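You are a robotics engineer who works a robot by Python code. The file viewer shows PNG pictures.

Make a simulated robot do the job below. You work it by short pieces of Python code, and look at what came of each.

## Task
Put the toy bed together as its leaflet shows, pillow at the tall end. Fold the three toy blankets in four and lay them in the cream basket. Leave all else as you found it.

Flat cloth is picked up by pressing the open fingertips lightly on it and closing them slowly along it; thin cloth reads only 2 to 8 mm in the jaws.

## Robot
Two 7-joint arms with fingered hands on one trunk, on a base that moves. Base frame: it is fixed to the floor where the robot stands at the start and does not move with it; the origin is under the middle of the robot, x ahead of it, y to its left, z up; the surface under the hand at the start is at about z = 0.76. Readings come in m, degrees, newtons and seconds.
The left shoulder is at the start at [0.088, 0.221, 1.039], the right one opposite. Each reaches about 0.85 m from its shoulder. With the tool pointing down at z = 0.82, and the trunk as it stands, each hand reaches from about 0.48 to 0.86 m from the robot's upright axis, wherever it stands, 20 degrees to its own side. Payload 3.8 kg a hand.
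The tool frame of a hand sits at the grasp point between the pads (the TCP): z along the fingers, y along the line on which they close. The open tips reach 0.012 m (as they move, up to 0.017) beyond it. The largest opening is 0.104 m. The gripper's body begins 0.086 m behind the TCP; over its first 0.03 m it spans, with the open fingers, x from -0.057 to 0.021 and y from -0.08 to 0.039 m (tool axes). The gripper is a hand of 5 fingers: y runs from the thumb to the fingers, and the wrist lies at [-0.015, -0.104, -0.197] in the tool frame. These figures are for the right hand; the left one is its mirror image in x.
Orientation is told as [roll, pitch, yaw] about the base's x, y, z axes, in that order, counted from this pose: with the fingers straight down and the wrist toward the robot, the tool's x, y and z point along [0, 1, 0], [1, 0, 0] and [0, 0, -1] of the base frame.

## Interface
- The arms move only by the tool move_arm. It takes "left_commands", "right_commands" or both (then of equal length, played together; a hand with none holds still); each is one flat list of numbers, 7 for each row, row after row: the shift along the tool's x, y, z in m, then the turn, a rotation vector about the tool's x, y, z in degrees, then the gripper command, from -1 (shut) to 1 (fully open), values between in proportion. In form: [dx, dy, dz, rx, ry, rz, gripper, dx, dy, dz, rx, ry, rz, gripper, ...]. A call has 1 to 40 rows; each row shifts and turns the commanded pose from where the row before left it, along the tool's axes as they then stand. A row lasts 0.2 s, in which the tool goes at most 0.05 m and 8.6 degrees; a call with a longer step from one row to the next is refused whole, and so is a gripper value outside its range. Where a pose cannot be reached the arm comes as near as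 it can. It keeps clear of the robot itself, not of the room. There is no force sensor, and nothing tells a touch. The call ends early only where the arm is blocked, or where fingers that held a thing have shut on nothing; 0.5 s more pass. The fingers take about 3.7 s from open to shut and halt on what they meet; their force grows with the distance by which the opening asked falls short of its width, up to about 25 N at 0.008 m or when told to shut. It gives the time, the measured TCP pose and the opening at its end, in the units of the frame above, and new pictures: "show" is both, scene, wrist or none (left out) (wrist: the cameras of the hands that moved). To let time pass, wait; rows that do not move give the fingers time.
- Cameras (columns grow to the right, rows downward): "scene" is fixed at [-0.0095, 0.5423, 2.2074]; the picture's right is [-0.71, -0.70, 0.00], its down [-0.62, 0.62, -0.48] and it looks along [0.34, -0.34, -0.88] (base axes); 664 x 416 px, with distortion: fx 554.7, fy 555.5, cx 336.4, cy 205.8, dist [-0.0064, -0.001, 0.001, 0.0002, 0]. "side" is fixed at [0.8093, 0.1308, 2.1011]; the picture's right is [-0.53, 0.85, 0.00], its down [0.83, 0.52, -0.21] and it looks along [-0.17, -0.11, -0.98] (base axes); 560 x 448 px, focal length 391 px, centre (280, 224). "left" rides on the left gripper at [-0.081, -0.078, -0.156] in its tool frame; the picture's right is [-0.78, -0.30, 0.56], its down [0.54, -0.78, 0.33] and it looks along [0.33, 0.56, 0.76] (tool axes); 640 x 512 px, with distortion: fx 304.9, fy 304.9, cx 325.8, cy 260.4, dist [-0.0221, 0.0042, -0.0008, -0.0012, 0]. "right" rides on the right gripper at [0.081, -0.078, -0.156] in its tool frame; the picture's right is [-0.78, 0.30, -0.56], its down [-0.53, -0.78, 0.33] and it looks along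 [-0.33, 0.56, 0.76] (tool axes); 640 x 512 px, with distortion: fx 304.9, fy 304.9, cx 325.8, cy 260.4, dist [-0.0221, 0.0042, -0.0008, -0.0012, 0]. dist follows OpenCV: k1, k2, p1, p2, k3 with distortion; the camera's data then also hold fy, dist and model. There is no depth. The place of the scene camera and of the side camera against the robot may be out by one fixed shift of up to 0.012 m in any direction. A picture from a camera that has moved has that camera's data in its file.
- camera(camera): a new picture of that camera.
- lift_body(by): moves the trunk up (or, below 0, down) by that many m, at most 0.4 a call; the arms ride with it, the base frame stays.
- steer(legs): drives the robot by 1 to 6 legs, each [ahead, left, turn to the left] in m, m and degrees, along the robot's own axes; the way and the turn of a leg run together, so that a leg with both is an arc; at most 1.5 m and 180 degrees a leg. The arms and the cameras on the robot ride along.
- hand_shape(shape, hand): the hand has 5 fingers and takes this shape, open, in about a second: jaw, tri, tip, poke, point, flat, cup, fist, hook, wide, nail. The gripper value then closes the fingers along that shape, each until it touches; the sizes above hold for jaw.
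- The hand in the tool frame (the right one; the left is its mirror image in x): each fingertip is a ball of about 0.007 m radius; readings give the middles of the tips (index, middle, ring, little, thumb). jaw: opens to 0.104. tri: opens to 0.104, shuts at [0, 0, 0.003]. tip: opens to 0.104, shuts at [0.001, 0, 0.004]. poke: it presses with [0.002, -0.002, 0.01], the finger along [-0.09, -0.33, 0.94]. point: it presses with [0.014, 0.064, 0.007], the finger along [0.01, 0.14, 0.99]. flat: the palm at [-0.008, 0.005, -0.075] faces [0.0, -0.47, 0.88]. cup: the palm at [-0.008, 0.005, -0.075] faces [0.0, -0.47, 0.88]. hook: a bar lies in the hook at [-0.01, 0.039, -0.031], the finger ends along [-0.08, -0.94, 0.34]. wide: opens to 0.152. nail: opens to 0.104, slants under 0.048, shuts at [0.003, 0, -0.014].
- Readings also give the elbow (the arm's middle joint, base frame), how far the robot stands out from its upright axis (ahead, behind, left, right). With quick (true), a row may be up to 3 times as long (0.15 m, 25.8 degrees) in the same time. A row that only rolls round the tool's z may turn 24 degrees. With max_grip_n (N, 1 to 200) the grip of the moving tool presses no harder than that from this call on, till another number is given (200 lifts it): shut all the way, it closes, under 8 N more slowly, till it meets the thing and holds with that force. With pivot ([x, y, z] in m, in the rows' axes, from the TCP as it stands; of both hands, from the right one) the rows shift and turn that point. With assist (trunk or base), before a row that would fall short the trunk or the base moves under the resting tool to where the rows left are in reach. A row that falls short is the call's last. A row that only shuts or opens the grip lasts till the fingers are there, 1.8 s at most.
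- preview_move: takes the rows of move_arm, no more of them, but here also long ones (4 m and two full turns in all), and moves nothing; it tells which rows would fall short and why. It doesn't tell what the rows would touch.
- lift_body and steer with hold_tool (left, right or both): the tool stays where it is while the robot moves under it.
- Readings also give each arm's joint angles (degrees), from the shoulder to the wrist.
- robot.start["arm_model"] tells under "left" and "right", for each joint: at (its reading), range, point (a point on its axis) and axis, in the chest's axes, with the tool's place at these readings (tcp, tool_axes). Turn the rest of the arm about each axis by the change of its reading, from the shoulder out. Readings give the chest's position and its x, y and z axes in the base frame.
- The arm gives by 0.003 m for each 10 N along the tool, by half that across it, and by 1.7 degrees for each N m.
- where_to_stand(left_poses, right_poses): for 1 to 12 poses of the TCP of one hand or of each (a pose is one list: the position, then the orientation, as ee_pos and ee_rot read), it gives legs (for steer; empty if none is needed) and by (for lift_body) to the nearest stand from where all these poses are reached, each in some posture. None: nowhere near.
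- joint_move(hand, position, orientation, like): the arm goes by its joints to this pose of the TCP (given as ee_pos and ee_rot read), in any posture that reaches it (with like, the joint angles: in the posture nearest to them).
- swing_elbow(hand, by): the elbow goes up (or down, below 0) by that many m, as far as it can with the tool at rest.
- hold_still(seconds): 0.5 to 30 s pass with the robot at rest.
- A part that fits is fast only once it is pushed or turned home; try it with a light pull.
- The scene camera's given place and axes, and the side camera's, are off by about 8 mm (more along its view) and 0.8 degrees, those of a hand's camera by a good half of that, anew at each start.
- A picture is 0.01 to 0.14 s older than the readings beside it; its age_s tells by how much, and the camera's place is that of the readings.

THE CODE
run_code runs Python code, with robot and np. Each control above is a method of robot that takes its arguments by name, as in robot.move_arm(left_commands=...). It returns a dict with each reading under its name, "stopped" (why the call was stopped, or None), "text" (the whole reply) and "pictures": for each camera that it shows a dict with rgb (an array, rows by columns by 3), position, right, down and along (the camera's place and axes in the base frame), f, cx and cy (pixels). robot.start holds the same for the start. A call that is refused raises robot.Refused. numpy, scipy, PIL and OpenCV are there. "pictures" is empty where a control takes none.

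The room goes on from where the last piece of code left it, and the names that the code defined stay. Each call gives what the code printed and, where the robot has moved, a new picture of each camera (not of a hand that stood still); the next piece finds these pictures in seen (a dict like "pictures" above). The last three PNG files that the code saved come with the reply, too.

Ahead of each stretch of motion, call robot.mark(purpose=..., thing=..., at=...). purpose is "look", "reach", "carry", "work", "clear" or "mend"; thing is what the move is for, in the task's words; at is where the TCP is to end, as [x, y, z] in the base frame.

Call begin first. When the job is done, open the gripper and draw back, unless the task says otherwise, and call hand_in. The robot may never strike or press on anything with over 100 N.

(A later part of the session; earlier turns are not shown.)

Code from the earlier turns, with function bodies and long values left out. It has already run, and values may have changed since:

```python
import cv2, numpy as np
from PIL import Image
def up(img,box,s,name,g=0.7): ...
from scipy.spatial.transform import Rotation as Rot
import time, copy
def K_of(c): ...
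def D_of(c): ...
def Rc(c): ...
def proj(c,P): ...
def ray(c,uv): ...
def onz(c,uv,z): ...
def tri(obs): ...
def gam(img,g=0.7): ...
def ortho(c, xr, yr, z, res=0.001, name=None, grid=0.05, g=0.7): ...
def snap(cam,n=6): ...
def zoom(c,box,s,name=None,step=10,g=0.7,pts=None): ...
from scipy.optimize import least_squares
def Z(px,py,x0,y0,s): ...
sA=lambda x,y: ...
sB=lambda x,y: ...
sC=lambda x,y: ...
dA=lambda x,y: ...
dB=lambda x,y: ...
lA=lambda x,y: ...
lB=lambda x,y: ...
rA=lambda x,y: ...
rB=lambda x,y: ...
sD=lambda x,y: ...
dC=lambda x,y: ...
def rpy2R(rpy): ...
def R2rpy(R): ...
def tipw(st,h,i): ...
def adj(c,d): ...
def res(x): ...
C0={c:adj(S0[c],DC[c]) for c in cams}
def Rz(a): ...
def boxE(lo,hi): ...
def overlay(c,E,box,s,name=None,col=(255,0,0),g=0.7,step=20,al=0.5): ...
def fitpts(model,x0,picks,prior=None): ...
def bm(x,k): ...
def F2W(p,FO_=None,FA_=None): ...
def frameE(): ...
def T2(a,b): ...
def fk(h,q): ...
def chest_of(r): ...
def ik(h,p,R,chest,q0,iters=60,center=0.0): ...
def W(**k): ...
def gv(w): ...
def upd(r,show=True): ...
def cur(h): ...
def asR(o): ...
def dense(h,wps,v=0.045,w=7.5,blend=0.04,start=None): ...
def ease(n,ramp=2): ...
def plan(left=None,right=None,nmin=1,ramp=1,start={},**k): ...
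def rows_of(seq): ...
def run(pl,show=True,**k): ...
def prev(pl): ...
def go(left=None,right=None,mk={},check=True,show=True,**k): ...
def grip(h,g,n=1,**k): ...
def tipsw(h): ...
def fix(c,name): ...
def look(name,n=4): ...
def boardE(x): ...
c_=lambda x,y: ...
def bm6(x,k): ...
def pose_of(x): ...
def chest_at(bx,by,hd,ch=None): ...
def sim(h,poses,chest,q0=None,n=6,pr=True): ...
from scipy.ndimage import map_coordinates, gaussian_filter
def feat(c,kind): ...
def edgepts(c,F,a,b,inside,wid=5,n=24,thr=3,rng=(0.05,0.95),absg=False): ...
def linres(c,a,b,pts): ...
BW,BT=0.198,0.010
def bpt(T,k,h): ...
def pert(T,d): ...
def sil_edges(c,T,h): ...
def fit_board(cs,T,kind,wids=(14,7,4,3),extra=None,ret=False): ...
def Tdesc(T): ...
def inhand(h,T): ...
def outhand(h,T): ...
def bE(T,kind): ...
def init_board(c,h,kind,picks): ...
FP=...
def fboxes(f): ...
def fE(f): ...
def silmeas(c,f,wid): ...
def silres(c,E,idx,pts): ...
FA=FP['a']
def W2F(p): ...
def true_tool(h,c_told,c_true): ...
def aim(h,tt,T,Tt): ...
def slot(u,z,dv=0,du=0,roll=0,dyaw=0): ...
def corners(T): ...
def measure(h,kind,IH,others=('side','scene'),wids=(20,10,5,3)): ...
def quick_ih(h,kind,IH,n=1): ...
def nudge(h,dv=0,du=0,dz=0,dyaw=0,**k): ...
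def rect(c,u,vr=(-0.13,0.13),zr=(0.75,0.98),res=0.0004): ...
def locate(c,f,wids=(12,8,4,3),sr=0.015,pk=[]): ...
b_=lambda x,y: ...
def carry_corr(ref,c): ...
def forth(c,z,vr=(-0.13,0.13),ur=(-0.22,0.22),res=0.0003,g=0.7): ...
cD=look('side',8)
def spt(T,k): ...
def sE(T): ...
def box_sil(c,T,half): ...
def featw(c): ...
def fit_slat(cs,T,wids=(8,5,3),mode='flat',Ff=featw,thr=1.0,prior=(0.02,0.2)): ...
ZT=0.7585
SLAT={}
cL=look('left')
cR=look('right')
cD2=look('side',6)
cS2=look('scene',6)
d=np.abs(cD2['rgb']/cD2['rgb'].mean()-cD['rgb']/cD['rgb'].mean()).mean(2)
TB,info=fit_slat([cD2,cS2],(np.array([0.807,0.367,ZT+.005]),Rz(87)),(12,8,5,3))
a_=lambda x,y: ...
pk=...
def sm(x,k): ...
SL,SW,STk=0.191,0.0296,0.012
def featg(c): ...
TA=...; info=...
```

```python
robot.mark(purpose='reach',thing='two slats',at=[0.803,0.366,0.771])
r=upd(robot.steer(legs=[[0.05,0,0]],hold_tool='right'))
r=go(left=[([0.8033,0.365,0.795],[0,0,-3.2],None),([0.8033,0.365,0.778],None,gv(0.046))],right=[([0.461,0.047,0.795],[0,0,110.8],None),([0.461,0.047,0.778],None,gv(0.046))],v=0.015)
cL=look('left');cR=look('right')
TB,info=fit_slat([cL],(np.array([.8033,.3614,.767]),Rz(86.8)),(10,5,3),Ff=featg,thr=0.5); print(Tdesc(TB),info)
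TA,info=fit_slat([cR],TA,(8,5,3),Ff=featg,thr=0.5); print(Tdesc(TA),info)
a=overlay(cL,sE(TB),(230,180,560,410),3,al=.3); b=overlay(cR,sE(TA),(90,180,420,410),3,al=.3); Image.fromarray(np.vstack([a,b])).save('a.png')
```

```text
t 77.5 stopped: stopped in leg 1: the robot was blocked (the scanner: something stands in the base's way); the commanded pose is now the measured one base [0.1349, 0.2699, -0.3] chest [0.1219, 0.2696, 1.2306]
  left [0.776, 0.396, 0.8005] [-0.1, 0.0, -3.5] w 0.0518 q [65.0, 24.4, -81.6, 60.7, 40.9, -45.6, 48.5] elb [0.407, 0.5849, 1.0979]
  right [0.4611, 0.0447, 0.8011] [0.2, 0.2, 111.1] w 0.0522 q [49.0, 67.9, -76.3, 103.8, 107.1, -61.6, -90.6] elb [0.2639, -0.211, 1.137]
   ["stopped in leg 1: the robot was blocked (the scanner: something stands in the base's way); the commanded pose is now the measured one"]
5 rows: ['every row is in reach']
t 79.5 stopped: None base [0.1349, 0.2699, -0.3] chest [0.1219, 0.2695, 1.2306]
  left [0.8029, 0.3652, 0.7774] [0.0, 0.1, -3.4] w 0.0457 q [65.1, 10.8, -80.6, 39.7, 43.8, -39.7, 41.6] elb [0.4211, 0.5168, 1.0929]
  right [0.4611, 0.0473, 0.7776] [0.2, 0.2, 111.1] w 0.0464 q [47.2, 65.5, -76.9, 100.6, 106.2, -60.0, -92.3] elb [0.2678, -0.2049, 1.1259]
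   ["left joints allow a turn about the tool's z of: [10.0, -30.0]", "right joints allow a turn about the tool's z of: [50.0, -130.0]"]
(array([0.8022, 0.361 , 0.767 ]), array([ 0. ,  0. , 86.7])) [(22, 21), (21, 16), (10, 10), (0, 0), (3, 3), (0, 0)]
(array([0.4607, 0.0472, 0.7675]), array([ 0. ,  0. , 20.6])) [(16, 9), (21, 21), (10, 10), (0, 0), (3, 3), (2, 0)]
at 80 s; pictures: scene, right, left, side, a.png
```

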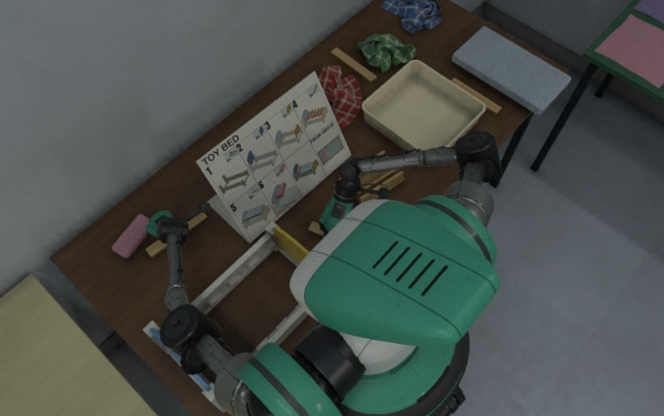

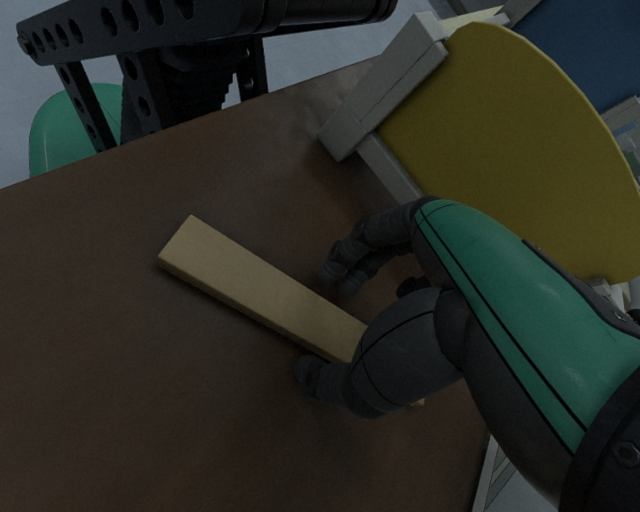

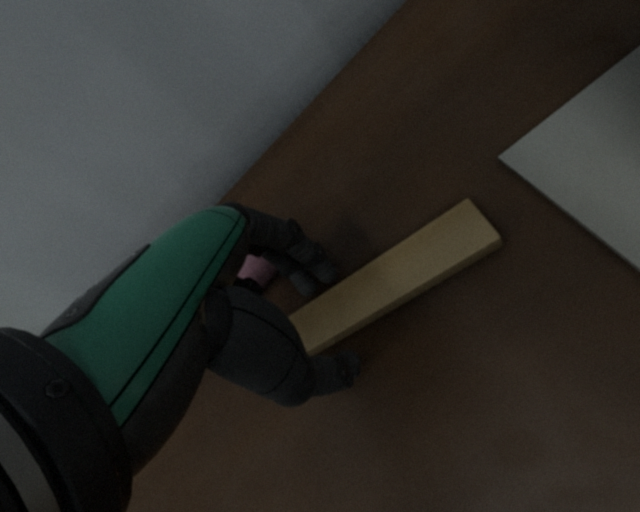

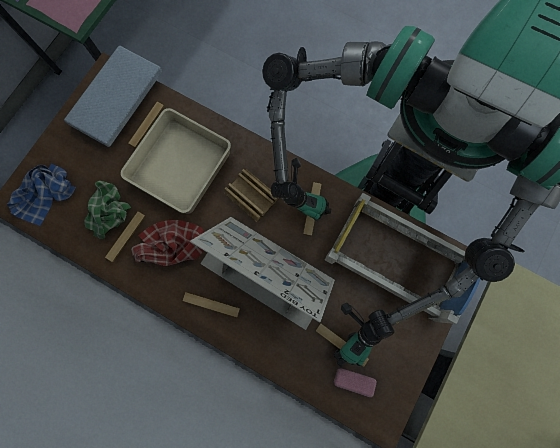

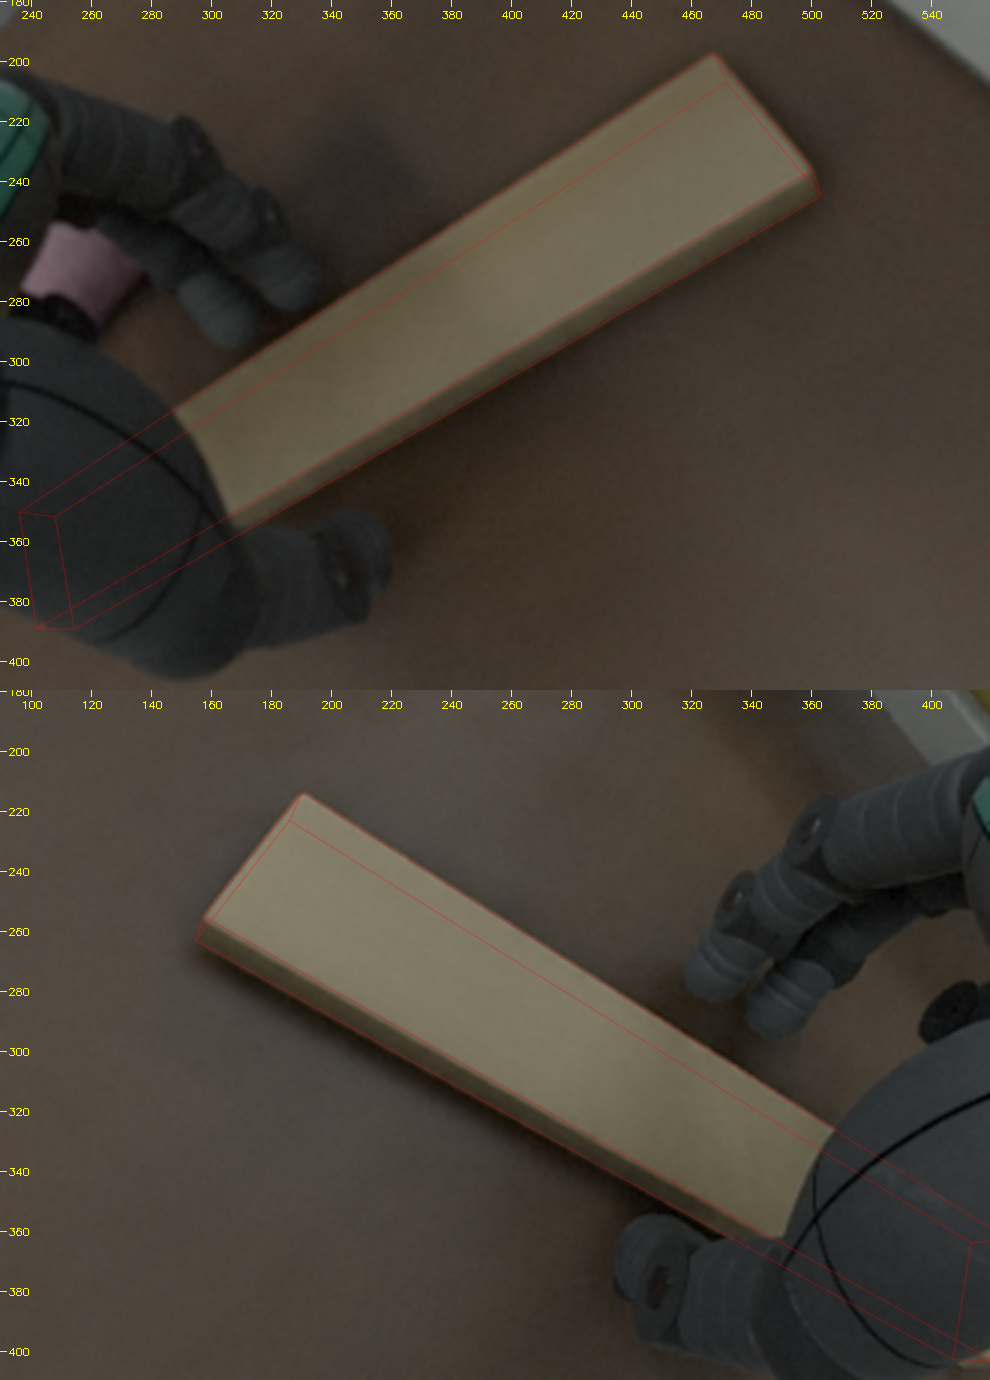

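```python
r=go(left=[([0.8025,0.365,0.770],[0,0,-3.3],None)],right=[([0.4607,0.0472,0.770],[0,0,110.6],None)],nmin=3,show=False,check=False)
print(r['left_ee_pos'],r['right_ee_pos'])
r=grip(['left','right'],-1,1,max_grip_n=8); print(r['left_fingertips'],r['right_fingertips'])
robot.mark(purpose='carry',thing='two slats',at=[0.457,0.518,0.83])
r=go(left=[([0.80,0.365,0.82],[0,0,-3.3],None)],right=[([0.4607,0.0472,0.82],[0,0,110.6],None)],v=0.015)
print(r['left_fingertips'],r['right_fingertips'])
```

```text
[0.8031, 0.365, 0.7732] [0.4604, 0.0468, 0.7708]
t 83.6 stopped: None base [0.1349, 0.2699, -0.3] chest [0.1209, 0.2697, 1.2305]
  left [0.8033, 0.3646, 0.7737] [-0.2, -0.2, -3.0] w 0.023 q [64.8, 9.7, -80.4, 37.8, 43.5, -38.8, 41.7] elb [0.4201, 0.5109, 1.091]
  right [0.4599, 0.0473, 0.771] [-0.3, -0.2, 110.6] w 0.0252 q [46.2, 65.2, -76.9, 99.8, 106.6, -58.9, -93.3] elb [0.2668, -0.2039, 1.123]
   ["left joints allow a turn about the tool's z of: [10.0, -30.0]", "right joints allow a turn about the tool's z of: [50.0, -130.0]"]
[[-0.0086, 0.0167, 0.0041], [0.0082, 0.0168, 0.0044], [0.0251, -0.0071, -0.0606], [0.0362, -0.0074, -0.0676], [-0.0009, -0.0228, 0.0019]] [[0.0093, 0.017, 0.0046], [-0.0094, 0.0187, 0.004], [-0.0257, -0.0067, -0.0601], [-0.0353, -0.0079, -0.0666], [-0.0003, -0.023, 0.0029]]
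5 rows: ['every row is in reach']
t 85.0 stopped: None base [0.1349, 0.2699, -0.3] chest [0.122, 0.2697, 1.2304]
  left [0.7994, 0.3661, 0.8167] [0.3, 0.3, -3.4] w 0.023 q [67.0, 16.2, -79.2, 50.9, 42.5, -46.9, 44.2] elb [0.422, 0.5451, 1.104]
  right [0.4616, 0.0468, 0.8188] [0.2, 0.2, 110.1] w 0.0248 q [48.9, 69.5, -74.2, 106.5, 107.0, -62.4, -87.8] elb [0.259, -0.2152, 1.1431]
   ["left joints allow a turn about the tool's z of: [30.0, -40.0]", "right joints allow a turn about the tool's z of: [50.0, -130.0]"]
[[-0.0086, 0.0167, 0.0041], [0.0089, 0.0162, 0.004], [0.025, -0.0048, -0.0658], [0.0362, -0.0061, -0.0698], [-0.0009, -0.0228, 0.0019]] [[0.0093, 0.017, 0.0046], [-0.0094, 0.0187, 0.004], [-0.0249, -0.0037, -0.0658], [-0.0376, -0.0055, -0.0711], [-0.0003, -0.023, 0.0029]]
at 85 s; pictures: scene, right, left, side
```

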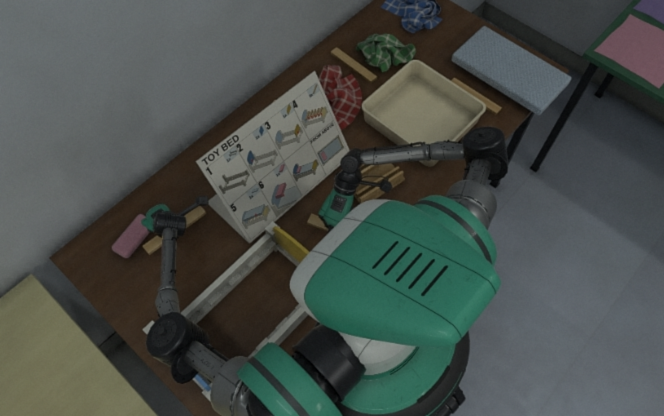

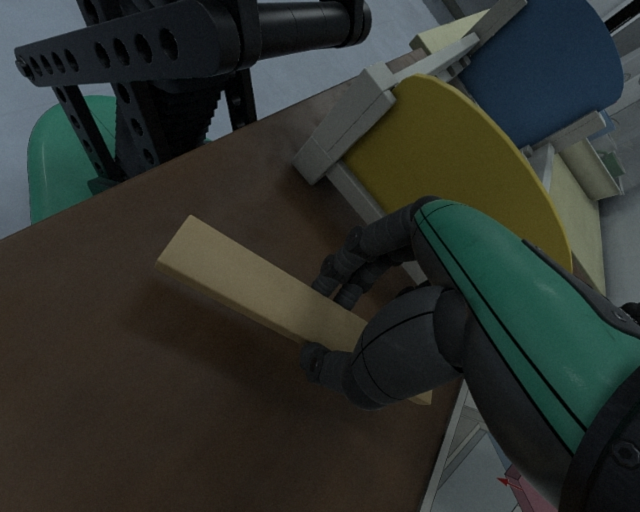

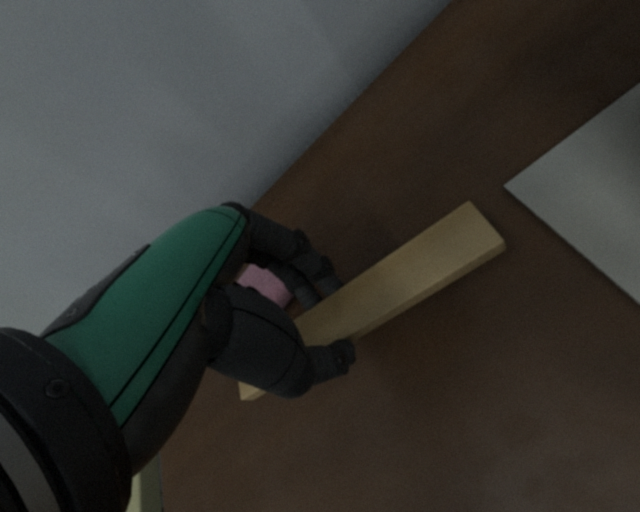

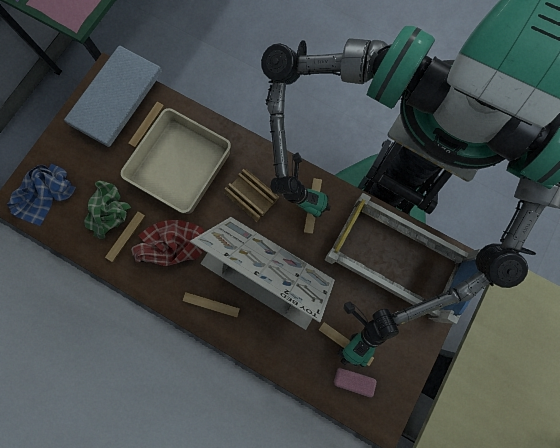

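```python
def slat_ih(h,T0=None,wids=(12,8,5,3),n=3,c=None):
    c=look(h,n) if c is None else c
    T,info=fit_slat([c],outhand(h,T0),wids,mode='free',Ff=featg,thr=0.5,prior=(0.004,0.05)); ih=inhand(h,T)
    print(h,(ih[0]*1000).round(1),Rot.from_matrix(ih[1]@np.diag([1,-1,-1]) if ih[1][0,0]>0 else ih[1]@np.diag([-1,1,-1])).as_euler('xyz',degrees=True).round(1),info); return ih,c
IL=(np.array([-0.004,-0.002,0.006]),np.diag([1.,-1,-1])); IR=(np.array([0,-0.002,0.004]),np.diag([1.,-1,-1]))
IL,cL=slat_ih('left',IL); IR,cR=slat_ih('right',IR)
a=overlay(cL,sE(outhand('left',IL)),(220,180,550,410),3,al=.3); b=overlay(cR,sE(outhand('right',IR)),(130,190,460,420),3,al=.3); Image.fromarray(np.vstack([a,b])).save('a.png')
def pocket(u,z,flip,dv=0,du=0): return (F2W([dv,u+du,z]),Rz(FA+(180 if flip else 0)))
def toolfor(Tt,ih): R=Tt[1]@ih[1].T; return Tt[0]-R@ih[0],R
p,R=toolfor(pocket(-0.1402,0.872,False),IL); print(p,R2rpy(R))
robot.mark(purpose='carry',thing='slat',at=[0.47,0.238,0.83])
r=go(left=[([0.76,0.38,0.91],[0,0,-15],None),([0.50,0.30,0.93],[0,0,-80],None),(p+[0.003,0.008,0.035],R,None),(p+[0.003,0.003,0.003],R,None,0.02)],right=[([0.46,0.02,0.95],[0,0,95],None)],v=0.04)
```

```text
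left [-3.4 -6.6  6.5] [ 2.2 -1.2 -0.8] [(22, 18), (20, 18), (10, 9), (5, 5), (3, 2), (3, 3)]
right [-0.6 -2.9  1.3] [ 0.3  0.5 -1. ] [(20, 20), (15, 15), (4, 3), (10, 10), (3, 3), (3, 2)]
[0.47361223 0.23197339 0.87879961] [  1.27291593  -2.22411515 -88.02601694]
16 rows: ['every row is in reach']
t 88.6 stopped: None base [0.1349, 0.2699, -0.3] chest [0.122, 0.2696, 1.2304]
  left [0.4757, 0.2338, 0.881] [1.3, -2.2, -87.8] w 0.023 q [65.6, 39.9, -87.4, 115.2, 72.9, -46.8, -16.3] elb [0.376, 0.6561, 1.1149]
  right [0.4604, 0.0198, 0.9491] [0.0, -0.4, 95.1] w 0.0256 q [54.6, 86.9, -64.6, 120.9, 117.3, -64.0, -72.6] elb [0.203, -0.242, 1.211]
   ["left joints allow a turn about the tool's z of: [170.0, -110.0]", "right joints allow a turn about the tool's z of: [60.0, -140.0]"]
at 89 s; pictures: scene, right, left, side, a.png
```

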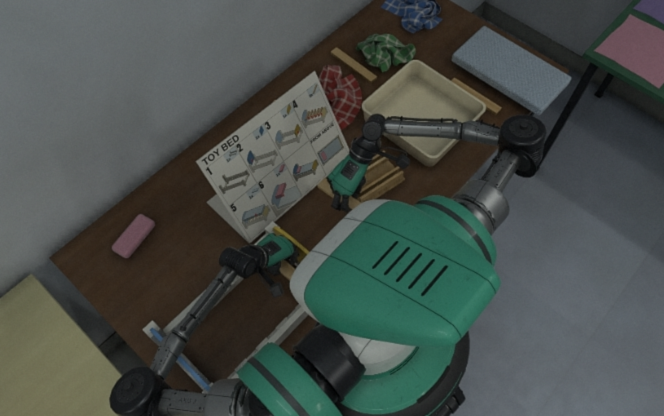

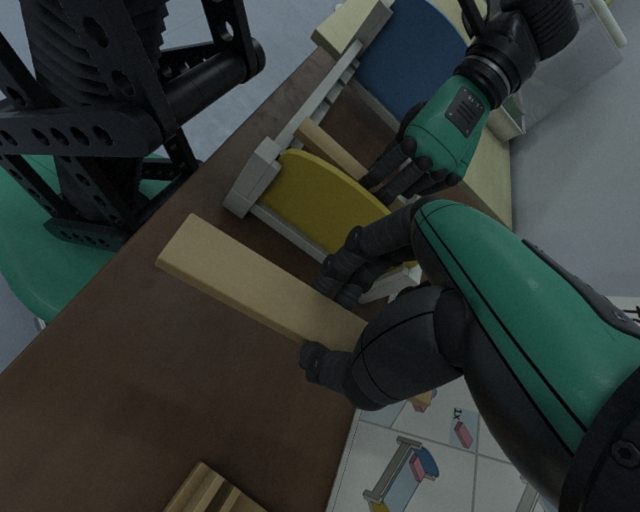

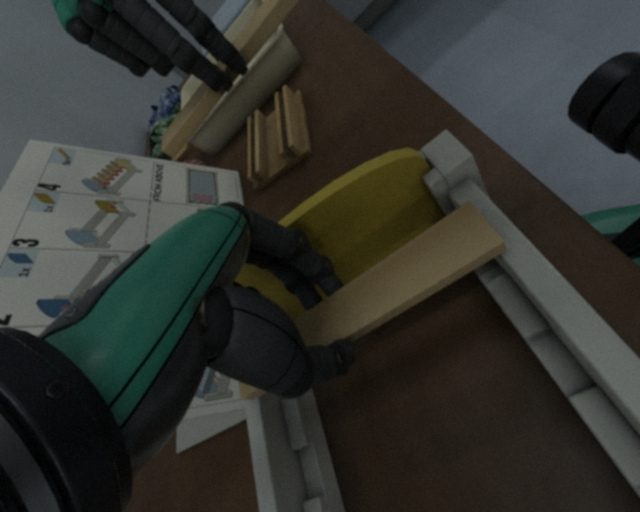

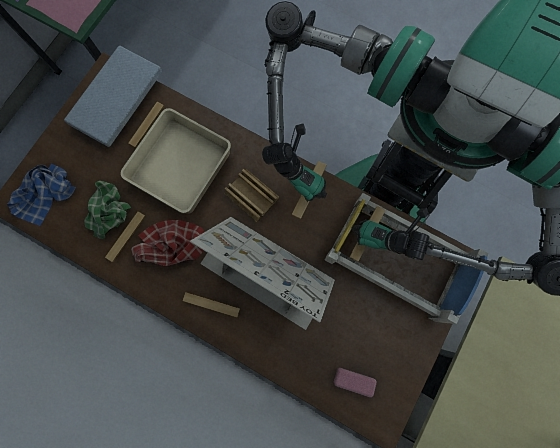

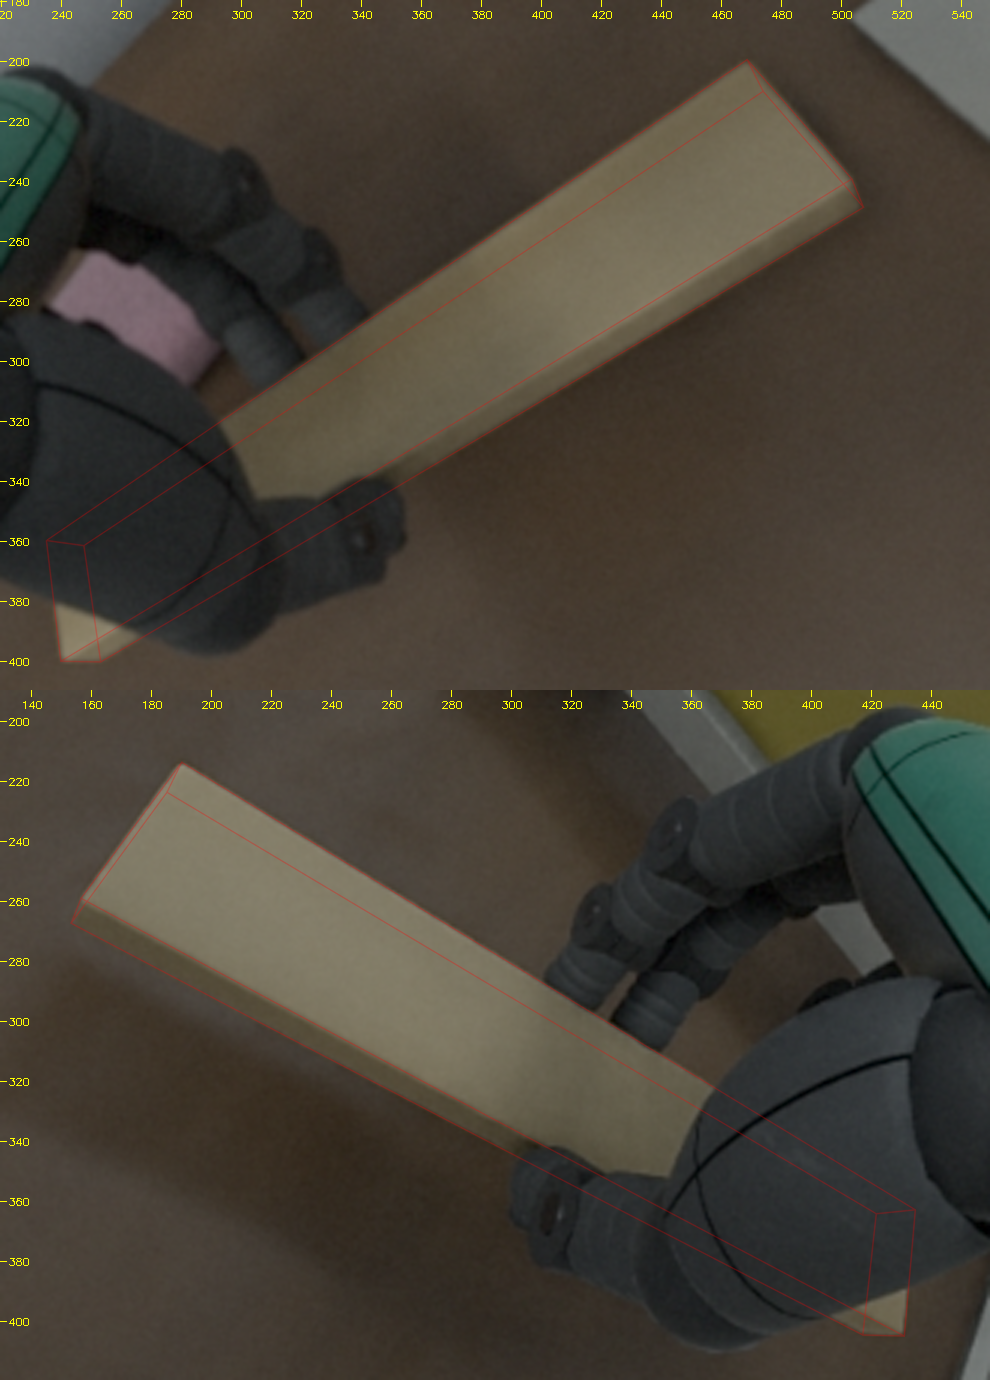

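```python
PU=[-0.1402,-0.0701,0,0.0701,0.1402]; FP['kt']=0.828; FP['pw']=0.0168; FP['li']=0.083
_fb=fboxes
def fboxes(f):
    B=_fb(f); ed=[-f['U']+f['ph']]+[u+s*f['pw'] for u in PU for s in(-1,1)]+[f['U']-f['ph']]
    for s in(-1,1):
        for a,b in zip(ed[::2],ed[1::2]): B.append(([s*f['li'],a,f['lt']],[s*f['ri'],b,f['kt']]))
    return B
def topE(f):
    E=[]
    for lo,hi in fboxes(f):
        E+=[e for e in boxE(lo,hi) if e[0][2]==hi[2] and e[1][2]==hi[2]]
    return F2W(np.array(E))
c=look('left'); c2=locate(c,FP); tt=true_tool('left',c,c2); IL,_=slat_ih('left',IL,(6,4,3),c=c)
T=(tt[0]+tt[1]@IL[0],tt[1]@IL[1]); print(Tdesc(T),[W2F(spt(T,(s,0,0))).round(4) for s in(-1,1)])
overlay(c2,np.r_[topE(FP),sE(T)],(220,110,640,512),3,'a.png',al=.3)
cD=look('side'); overlay(cD,sE(T),(335,185,425,275),10,'b.png',al=.3)
```

```text
locate [-2.6 15.7 -1.9] [-1.81  1.39  0.39] 50 inl 29 []
left [-3.9 -7.3  6.6] [ 2.5 -2.3  0. ] [(5, 5), (17, 15), (10, 8), (3, 3), (1, 1), (2, 1)]
(array([0.4659, 0.252 , 0.8728]), array([-1.5,  2.4,  2.5])) [array([-0.099 , -0.1258,  0.8768]), array([ 0.0918, -0.1266,  0.8688])]
at 89 s; pictures: a.png, b.png
```

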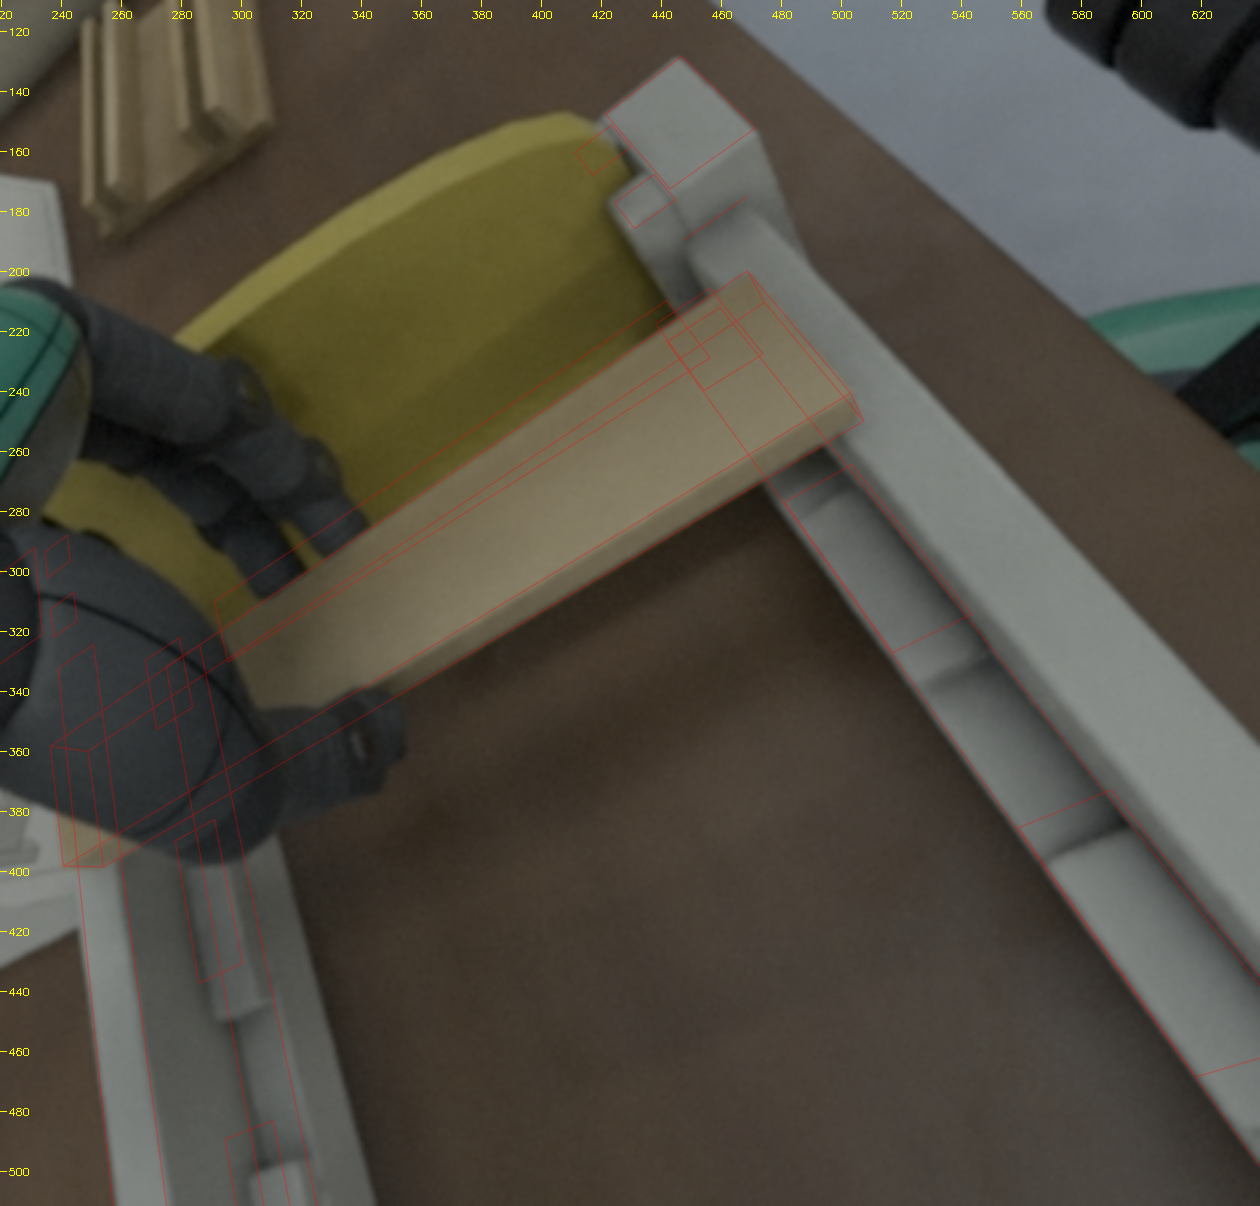

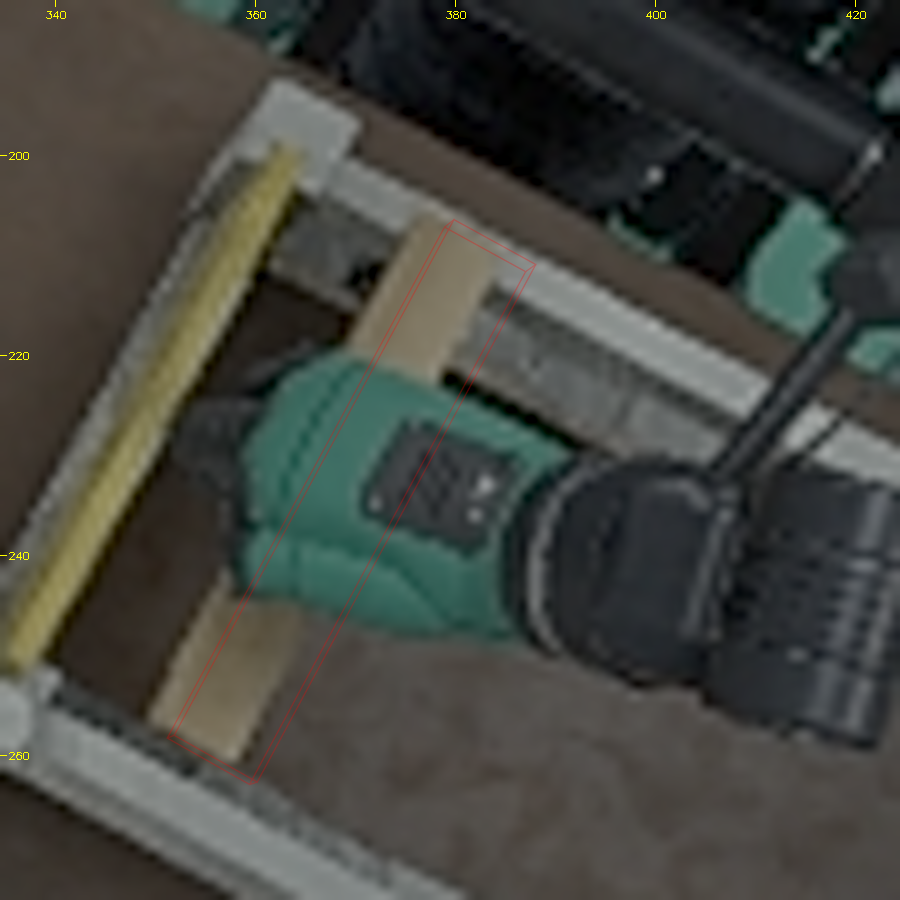

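```python
from scipy.optimize import minimize
PLACED=[]
def occl_boxes():
    B=[([-BW/2,s*FP['U']-.005,FP['gz']],[BW/2,s*FP['U']+.005,z]) for s,z in((1,0.955),(-1,0.897))]
    return B+[([-SL/2,u-SW/2,FP['lt']],[SL/2,u+SW/2,FP['lt']+STk]) for u in PLACED]
def vis_samples(c,extra=[],step=0.004):
    B=fboxes(FP); allB=B+occl_boxes()+extra
    LO=np.array([np.minimum(*b) for b in allB]); HI=np.array([np.maximum(*b) for b in allB])
    P=[];Tn=[]
    for b in B:
        for a,e in boxE(*b):
            L=np.linalg.norm(e-a); n=int(np.clip(L/(step if L<0.05 else step*2.5),2,40))
            s=(np.arange(n)+.5)/n; P.append(a+(e-a)*s[:,None]); Tn.append(np.tile((e-a)/L,(n,1)))
    P=np.concatenate(P);Tn=np.concatenate(Tn); C=W2F(c['position'])
    # keep true creases only: of the 4 quadrants round the edge 1 or 3 are solid
    ax=np.abs(Tn).argmax(1); cnt=np.zeros(len(P),int); nB=len(B)
    for s1 in(-1,1):
        for s2 in(-1,1):
            Q=P.copy(); Q[np.arange(len(P)),(ax+1)%3]+=s1*0.0009; Q[np.arange(len(P)),(ax+2)%3]+=s2*0.0009
            cnt+=((Q[:,None]>LO[None,:nB])&(Q[:,None]<HI[None,:nB])).all(2).any(1)
    ok=(cnt==1)&(P[:,2]>0.77); P,Tn=P[ok],Tn[ok]
    d=C-P; d[np.abs(d)<1e-9]=1e-9
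    t1=(LO[None]+1e-4-P[:,None])/d[:,None]; t2=(HI[None]-1e-4-P[:,None])/d[:,None]
    tn=np.minimum(t1,t2).max(2); tf=np.maximum(t1,t2).min(2)
    ok=~((tf>np.maximum(tn,0.002))&(tn<1)).any(1); P,Tn=F2W(P[ok]),Tn[ok]@Rz(FA).T
    uv=proj(c,P); q=(P-c['position'])@Rc(c).T; H,Wd=c['rgb'].shape[:2]
    ok=(uv[:,0]>6)&(uv[:,0]<Wd-7)&(uv[:,1]>6)&(uv[:,1]<H-7)&(np.abs(q[:,:2]/q[:,2:]).max(1)<1.3)
    return P[ok],Tn[ok]
def whitemask(c):
    im=gaussian_filter(c['rgb'].astype(np.float32),(1,1,0)); m=im.mean(2)
    w=(np.abs(im[...,0]-im[...,2])<0.13*m)&(np.abs(im[...,1]-im[...,2])<0.13*m)&(m>0.55*np.percentile(m,90))
    return w
def loc2(c,d0=None,seeds=12,pr=True,st_=0.005,sr=0.010):
    d0=np.zeros(6) if d0 is None else np.array(d0)
    L=np.log(c['rgb'][...,2].astype(np.float32)+10); wm=whitemask(c)
    near=cv2.dilate(wm.astype(np.uint8),np.ones((5,5)))>0
    P,Tn=vis_samples(adj(c,d0)); uv=proj(adj(c,d0),P); t=proj(adj(c,d0),P+Tn*1e-3)-uv; t/=np.linalg.norm(t,axis=1)[:,None]+1e-9; N=np.c_[-t[:,1],t[:,0]]
    gx=gaussian_filter(L,1,order=(0,1)); gy=gaussian_filter(L,1,order=(1,0))
    ang=(np.round(np.arctan2(N[:,1],N[:,0])%np.pi/(np.pi/12)).astype(int))%12; mag=np.hypot(gx,gy)+1e-6
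    base=[]
    for k in range(12):
        g=np.abs(gx*np.cos(k*np.pi/12)+gy*np.sin(k*np.pi/12)); base.append(np.tanh(g/0.04)*(g/mag)**6*near)
    cen=P.mean(0); sc=np.r_[[st_]*3,[sr]*3]
    def cost(x,maps):
        u=proj(adj(c,x*sc),P); v=map_coordinates(maps,[ang,u[:,1],u[:,0]],order=1)
        return -v.sum()/4+0.5*((x-d0/sc)**2).sum()
    rng=np.random.default_rng(0); X=[d0/sc]+[d0/sc+rng.normal(size=6)*0.8 for i in range(seeds)]
    for sg,keep in((3.5,6),(1.5,3),(0,1)):
        maps=np.array([gaussian_filter(b,sg)*(1+sg/2) if sg else b for b in base])
        R_=sorted([minimize(cost,x,args=(maps,),method='L-BFGS-B',options=dict(eps=0.02,maxiter=40)) for x in X],key=lambda r:r.fun)
        X=[r.x for r in R_[:keep]]
    d=X[0]*sc
    for wid in(2.5,2):
        cc=adj(c,d); P,Tn=vis_samples(cc); uv=proj(cc,P); t=proj(cc,P+Tn*1e-3)-uv; t/=np.linalg.norm(t,axis=1)[:,None]+1e-9; N=np.c_[-t[:,1],t[:,0]]
        s=np.arange(-wid,wid+.01,.25); Q=uv[:,None]+s[None,:,None]*N[:,None]
        Lg=gaussian_filter(c['rgb'][...,2].astype(np.float32),0.7); v=map_coordinates(Lg,[Q[...,1],Q[...,0]],order=3); g=np.abs(np.gradient(v,axis=1))*4; k=g.argmax(1)
        ok=(k>0)&(k<len(s)-1)&(g.max(1)>0.03*v.mean(1))&near[uv[:,1].astype(int),uv[:,0].astype(int)]
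        pts=Q[np.arange(len(P)),k][ok]; P_,N_=P[ok],N[ok]
        f=lambda x:np.r_[((proj(adj(c,x*sc),P_)-pts)*N_).sum(1),(x-d0/sc)]
        so=least_squares(f,d/sc,loss='cauchy',f_scale=0.6); d=so.x*sc
    if pr: print('loc2',(d[:3]*1000).round(1),np.degrees(d[3:]).round(2),len(P),ok.sum(),'inl',(np.abs(so.fun[:-6])<0.7).sum(),[round(r.fun,1) for r in R_])
    cc=adj(c,d); cc['d']=d; return cc
t=time.time(); c2=loc2(c); print(time.time()-t)
def slat_true(h,c,c2,ih):
    tt=true_tool(h,c,c2); T=(tt[0]+tt[1]@ih[0],tt[1]@ih[1]); print('slat',Tdesc(T),[W2F(spt(T,(s,0,0))).round(4) for s in(-1,1)]); return tt,T
tt,T=slat_true('left',c,c2,IL)
overlay(c2,np.r_[topE(FP),sE(T)],(220,110,640,512),3,'a.png',al=.3)
overlay(cD,sE(T),(335,185,425,275),8,'b.png',al=.3)
```

```text
loc2 [-5.9  1.5 -3.6] [ 0.25  0.4  -0.17] 299 121 inl 92 [np.float64(-24.9), np.float64(-24.8), np.float64(-24.7)]
1.4328498840332031
slat (array([0.4645, 0.2427, 0.8695]), array([0.5, 1.3, 2. ])) [array([-0.1009, -0.1343,  0.8718]), array([ 0.09  , -0.1368,  0.8673])]
at 89 s; pictures: a.png, b.png
```

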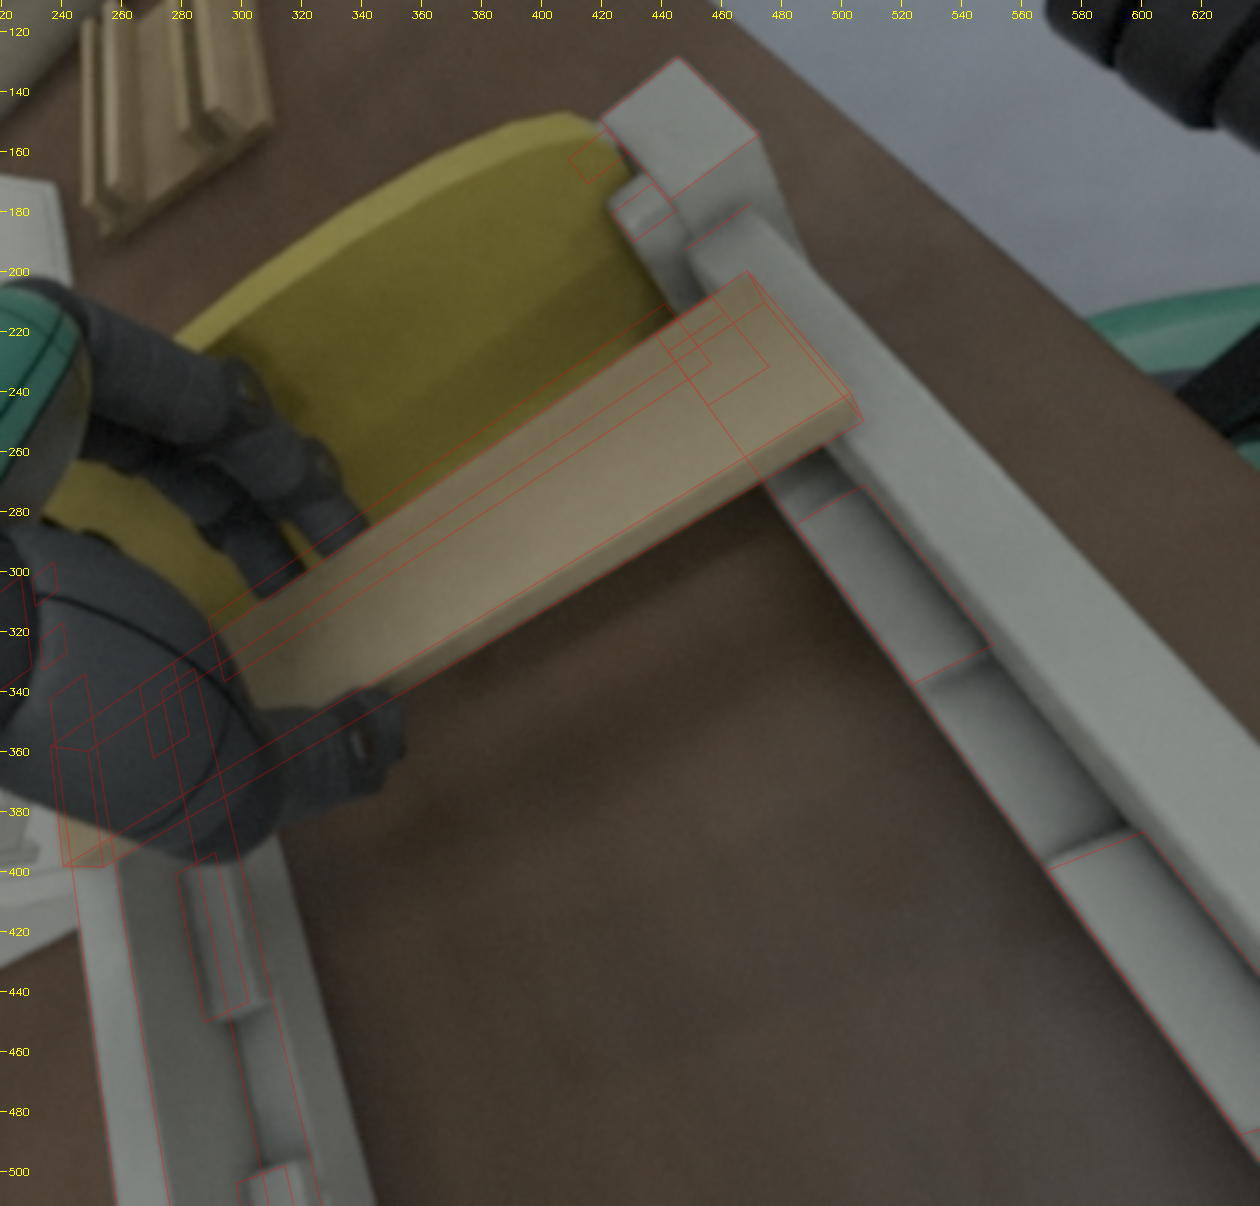

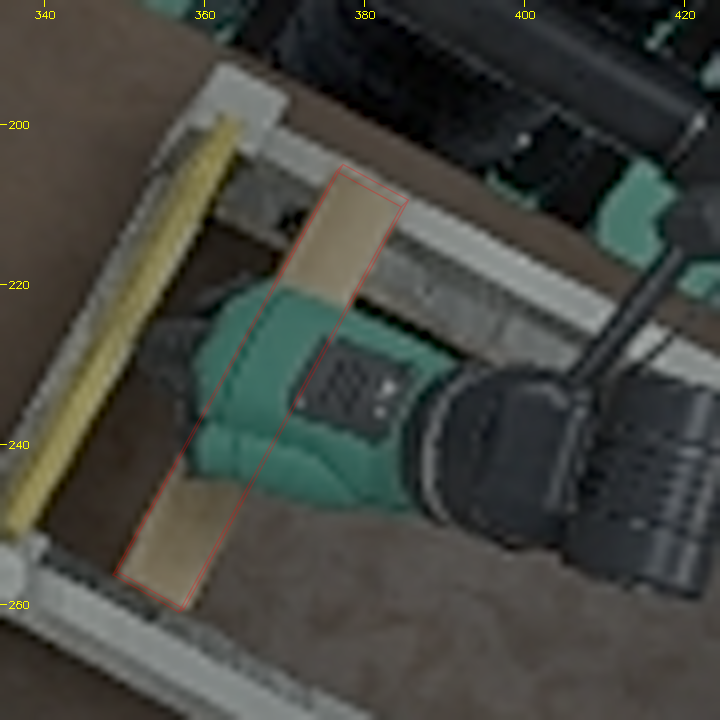

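```python
cRk=look('right')
for z in(0.91,0.93,0.95):
    P=onz(cD,Z(188,415,335,185,10),z); print(z,W2F(P).round(4),(tt[1].T@(P-tt[0])).round(4))
print(W2F(tt[0]))
pts=[tt[0]+tt[1]@[x,y,z] for x in(0.009,) for y in(0.03,0.04,0.05) for z in(-0.02,-0.04,-0.06,-0.08)]
cR2=loc2(cRk)
zoom(cR2,(340,60,500,220),6,'a.png',pts=proj(cR2,pts))
```

```text
0.91 [ 0.008  -0.1869  0.91  ] [ 0.0108  0.0452 -0.0319]
0.93 [ 0.0135 -0.1881  0.93  ] [ 0.0166  0.047  -0.0518]
0.95 [ 0.019  -0.1894  0.95  ] [ 0.0225  0.0489 -0.0717]
[-0.00175206 -0.14268788  0.87639391]
loc2 [ 1.9 -1.7 -4.8] [-0.4   0.37  0.25] 587 270 inl 212 [np.float64(-53.8), np.float64(-53.7), np.float64(-53.7)]
at 89 s; pictures: a.png
```

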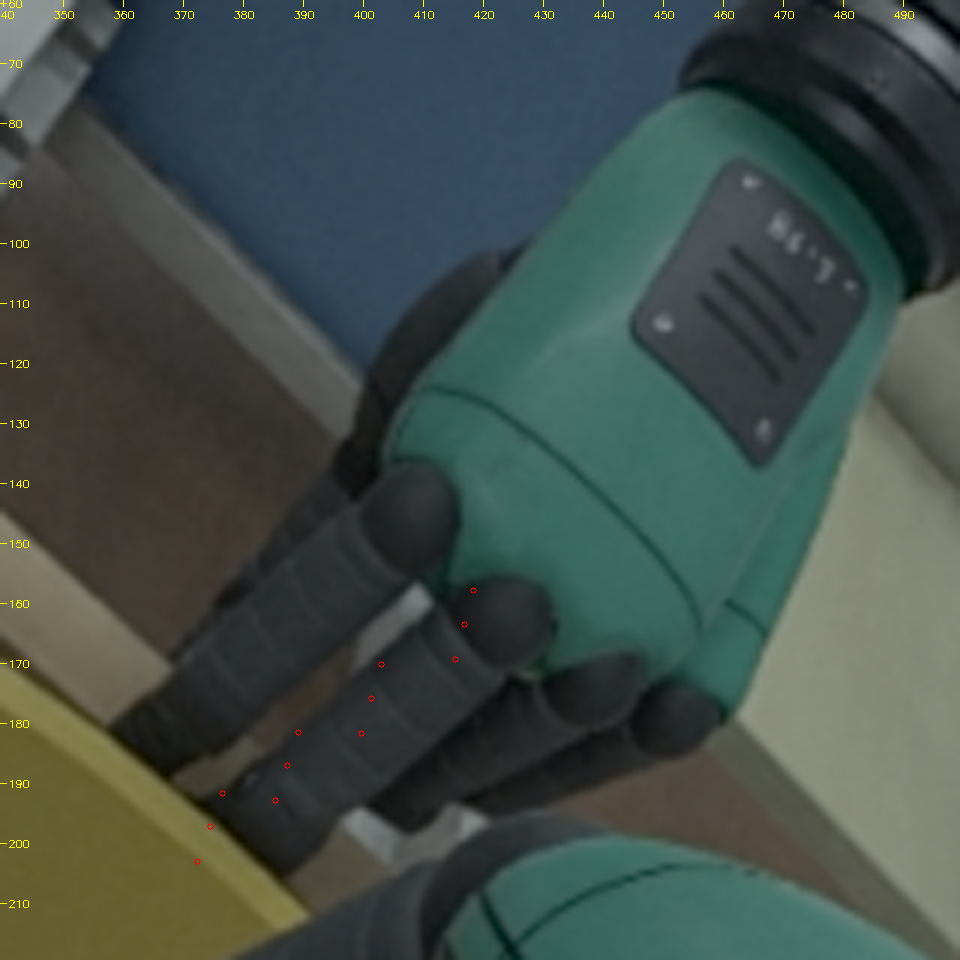

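```python
def Rx(a): return Rot.from_euler('x',a,degrees=True).as_matrix()
def Ry(a): return Rot.from_euler('y',a,degrees=True).as_matrix()
def pocket(u,z,flip,lean=0,dv=0): return (F2W([dv,u,z]),Rz(FA)@Rx(lean)@Rz(180 if flip else 0))
Tt=pocket(PU[0]+0.0003,0.865,False,-10)
p,R=aim('left',tt,T,Tt); print(p,R2rpy(R))
r=go(left=[(p,R,None,0.01),(p+[0,0,-0.024],R,None,0.01)],w=4,blend=0.003,show=False); print(r['left_ee_pos'],r['left_ee_rot'])
dL=c2['d']; c=look('left'); c2=loc2(c,dL,4); IL,_=slat_ih('left',IL,(6,4,3),c=c); tt,T=slat_true('left',c,c2,IL)
overlay(c2,np.r_[topE(FP),sE(T)],(220,130,640,512),3,'a.png',al=.2)
```

```text
[0.4812447  0.2311223  0.87778614] [  2.64668204 -12.74406204 -87.16530071]
7 rows: ['every row is in reach']
[0.4813, 0.2314, 0.8537] [3.0, -12.7, -87.5]
loc2 [-7.1  0.5 -3.8] [ 0.34  0.11 -0.2 ] 271 101 inl 75 [np.float64(-25.1), np.float64(-25.0), np.float64(-24.9)]
left [-3.  -5.5  6.7] [30.2 -0.1  1.9] [(6, 4), (19, 12), (4, 2), (0, 0), (2, 1), (0, 0)]
slat (array([0.4707, 0.2362, 0.8412]), array([17.9, -3.1,  1.1])) [array([-0.0948, -0.1396,  0.836 ]), array([ 0.0958, -0.145 ,  0.8464])]
at 91 s; pictures: scene, left, side, a.png
```

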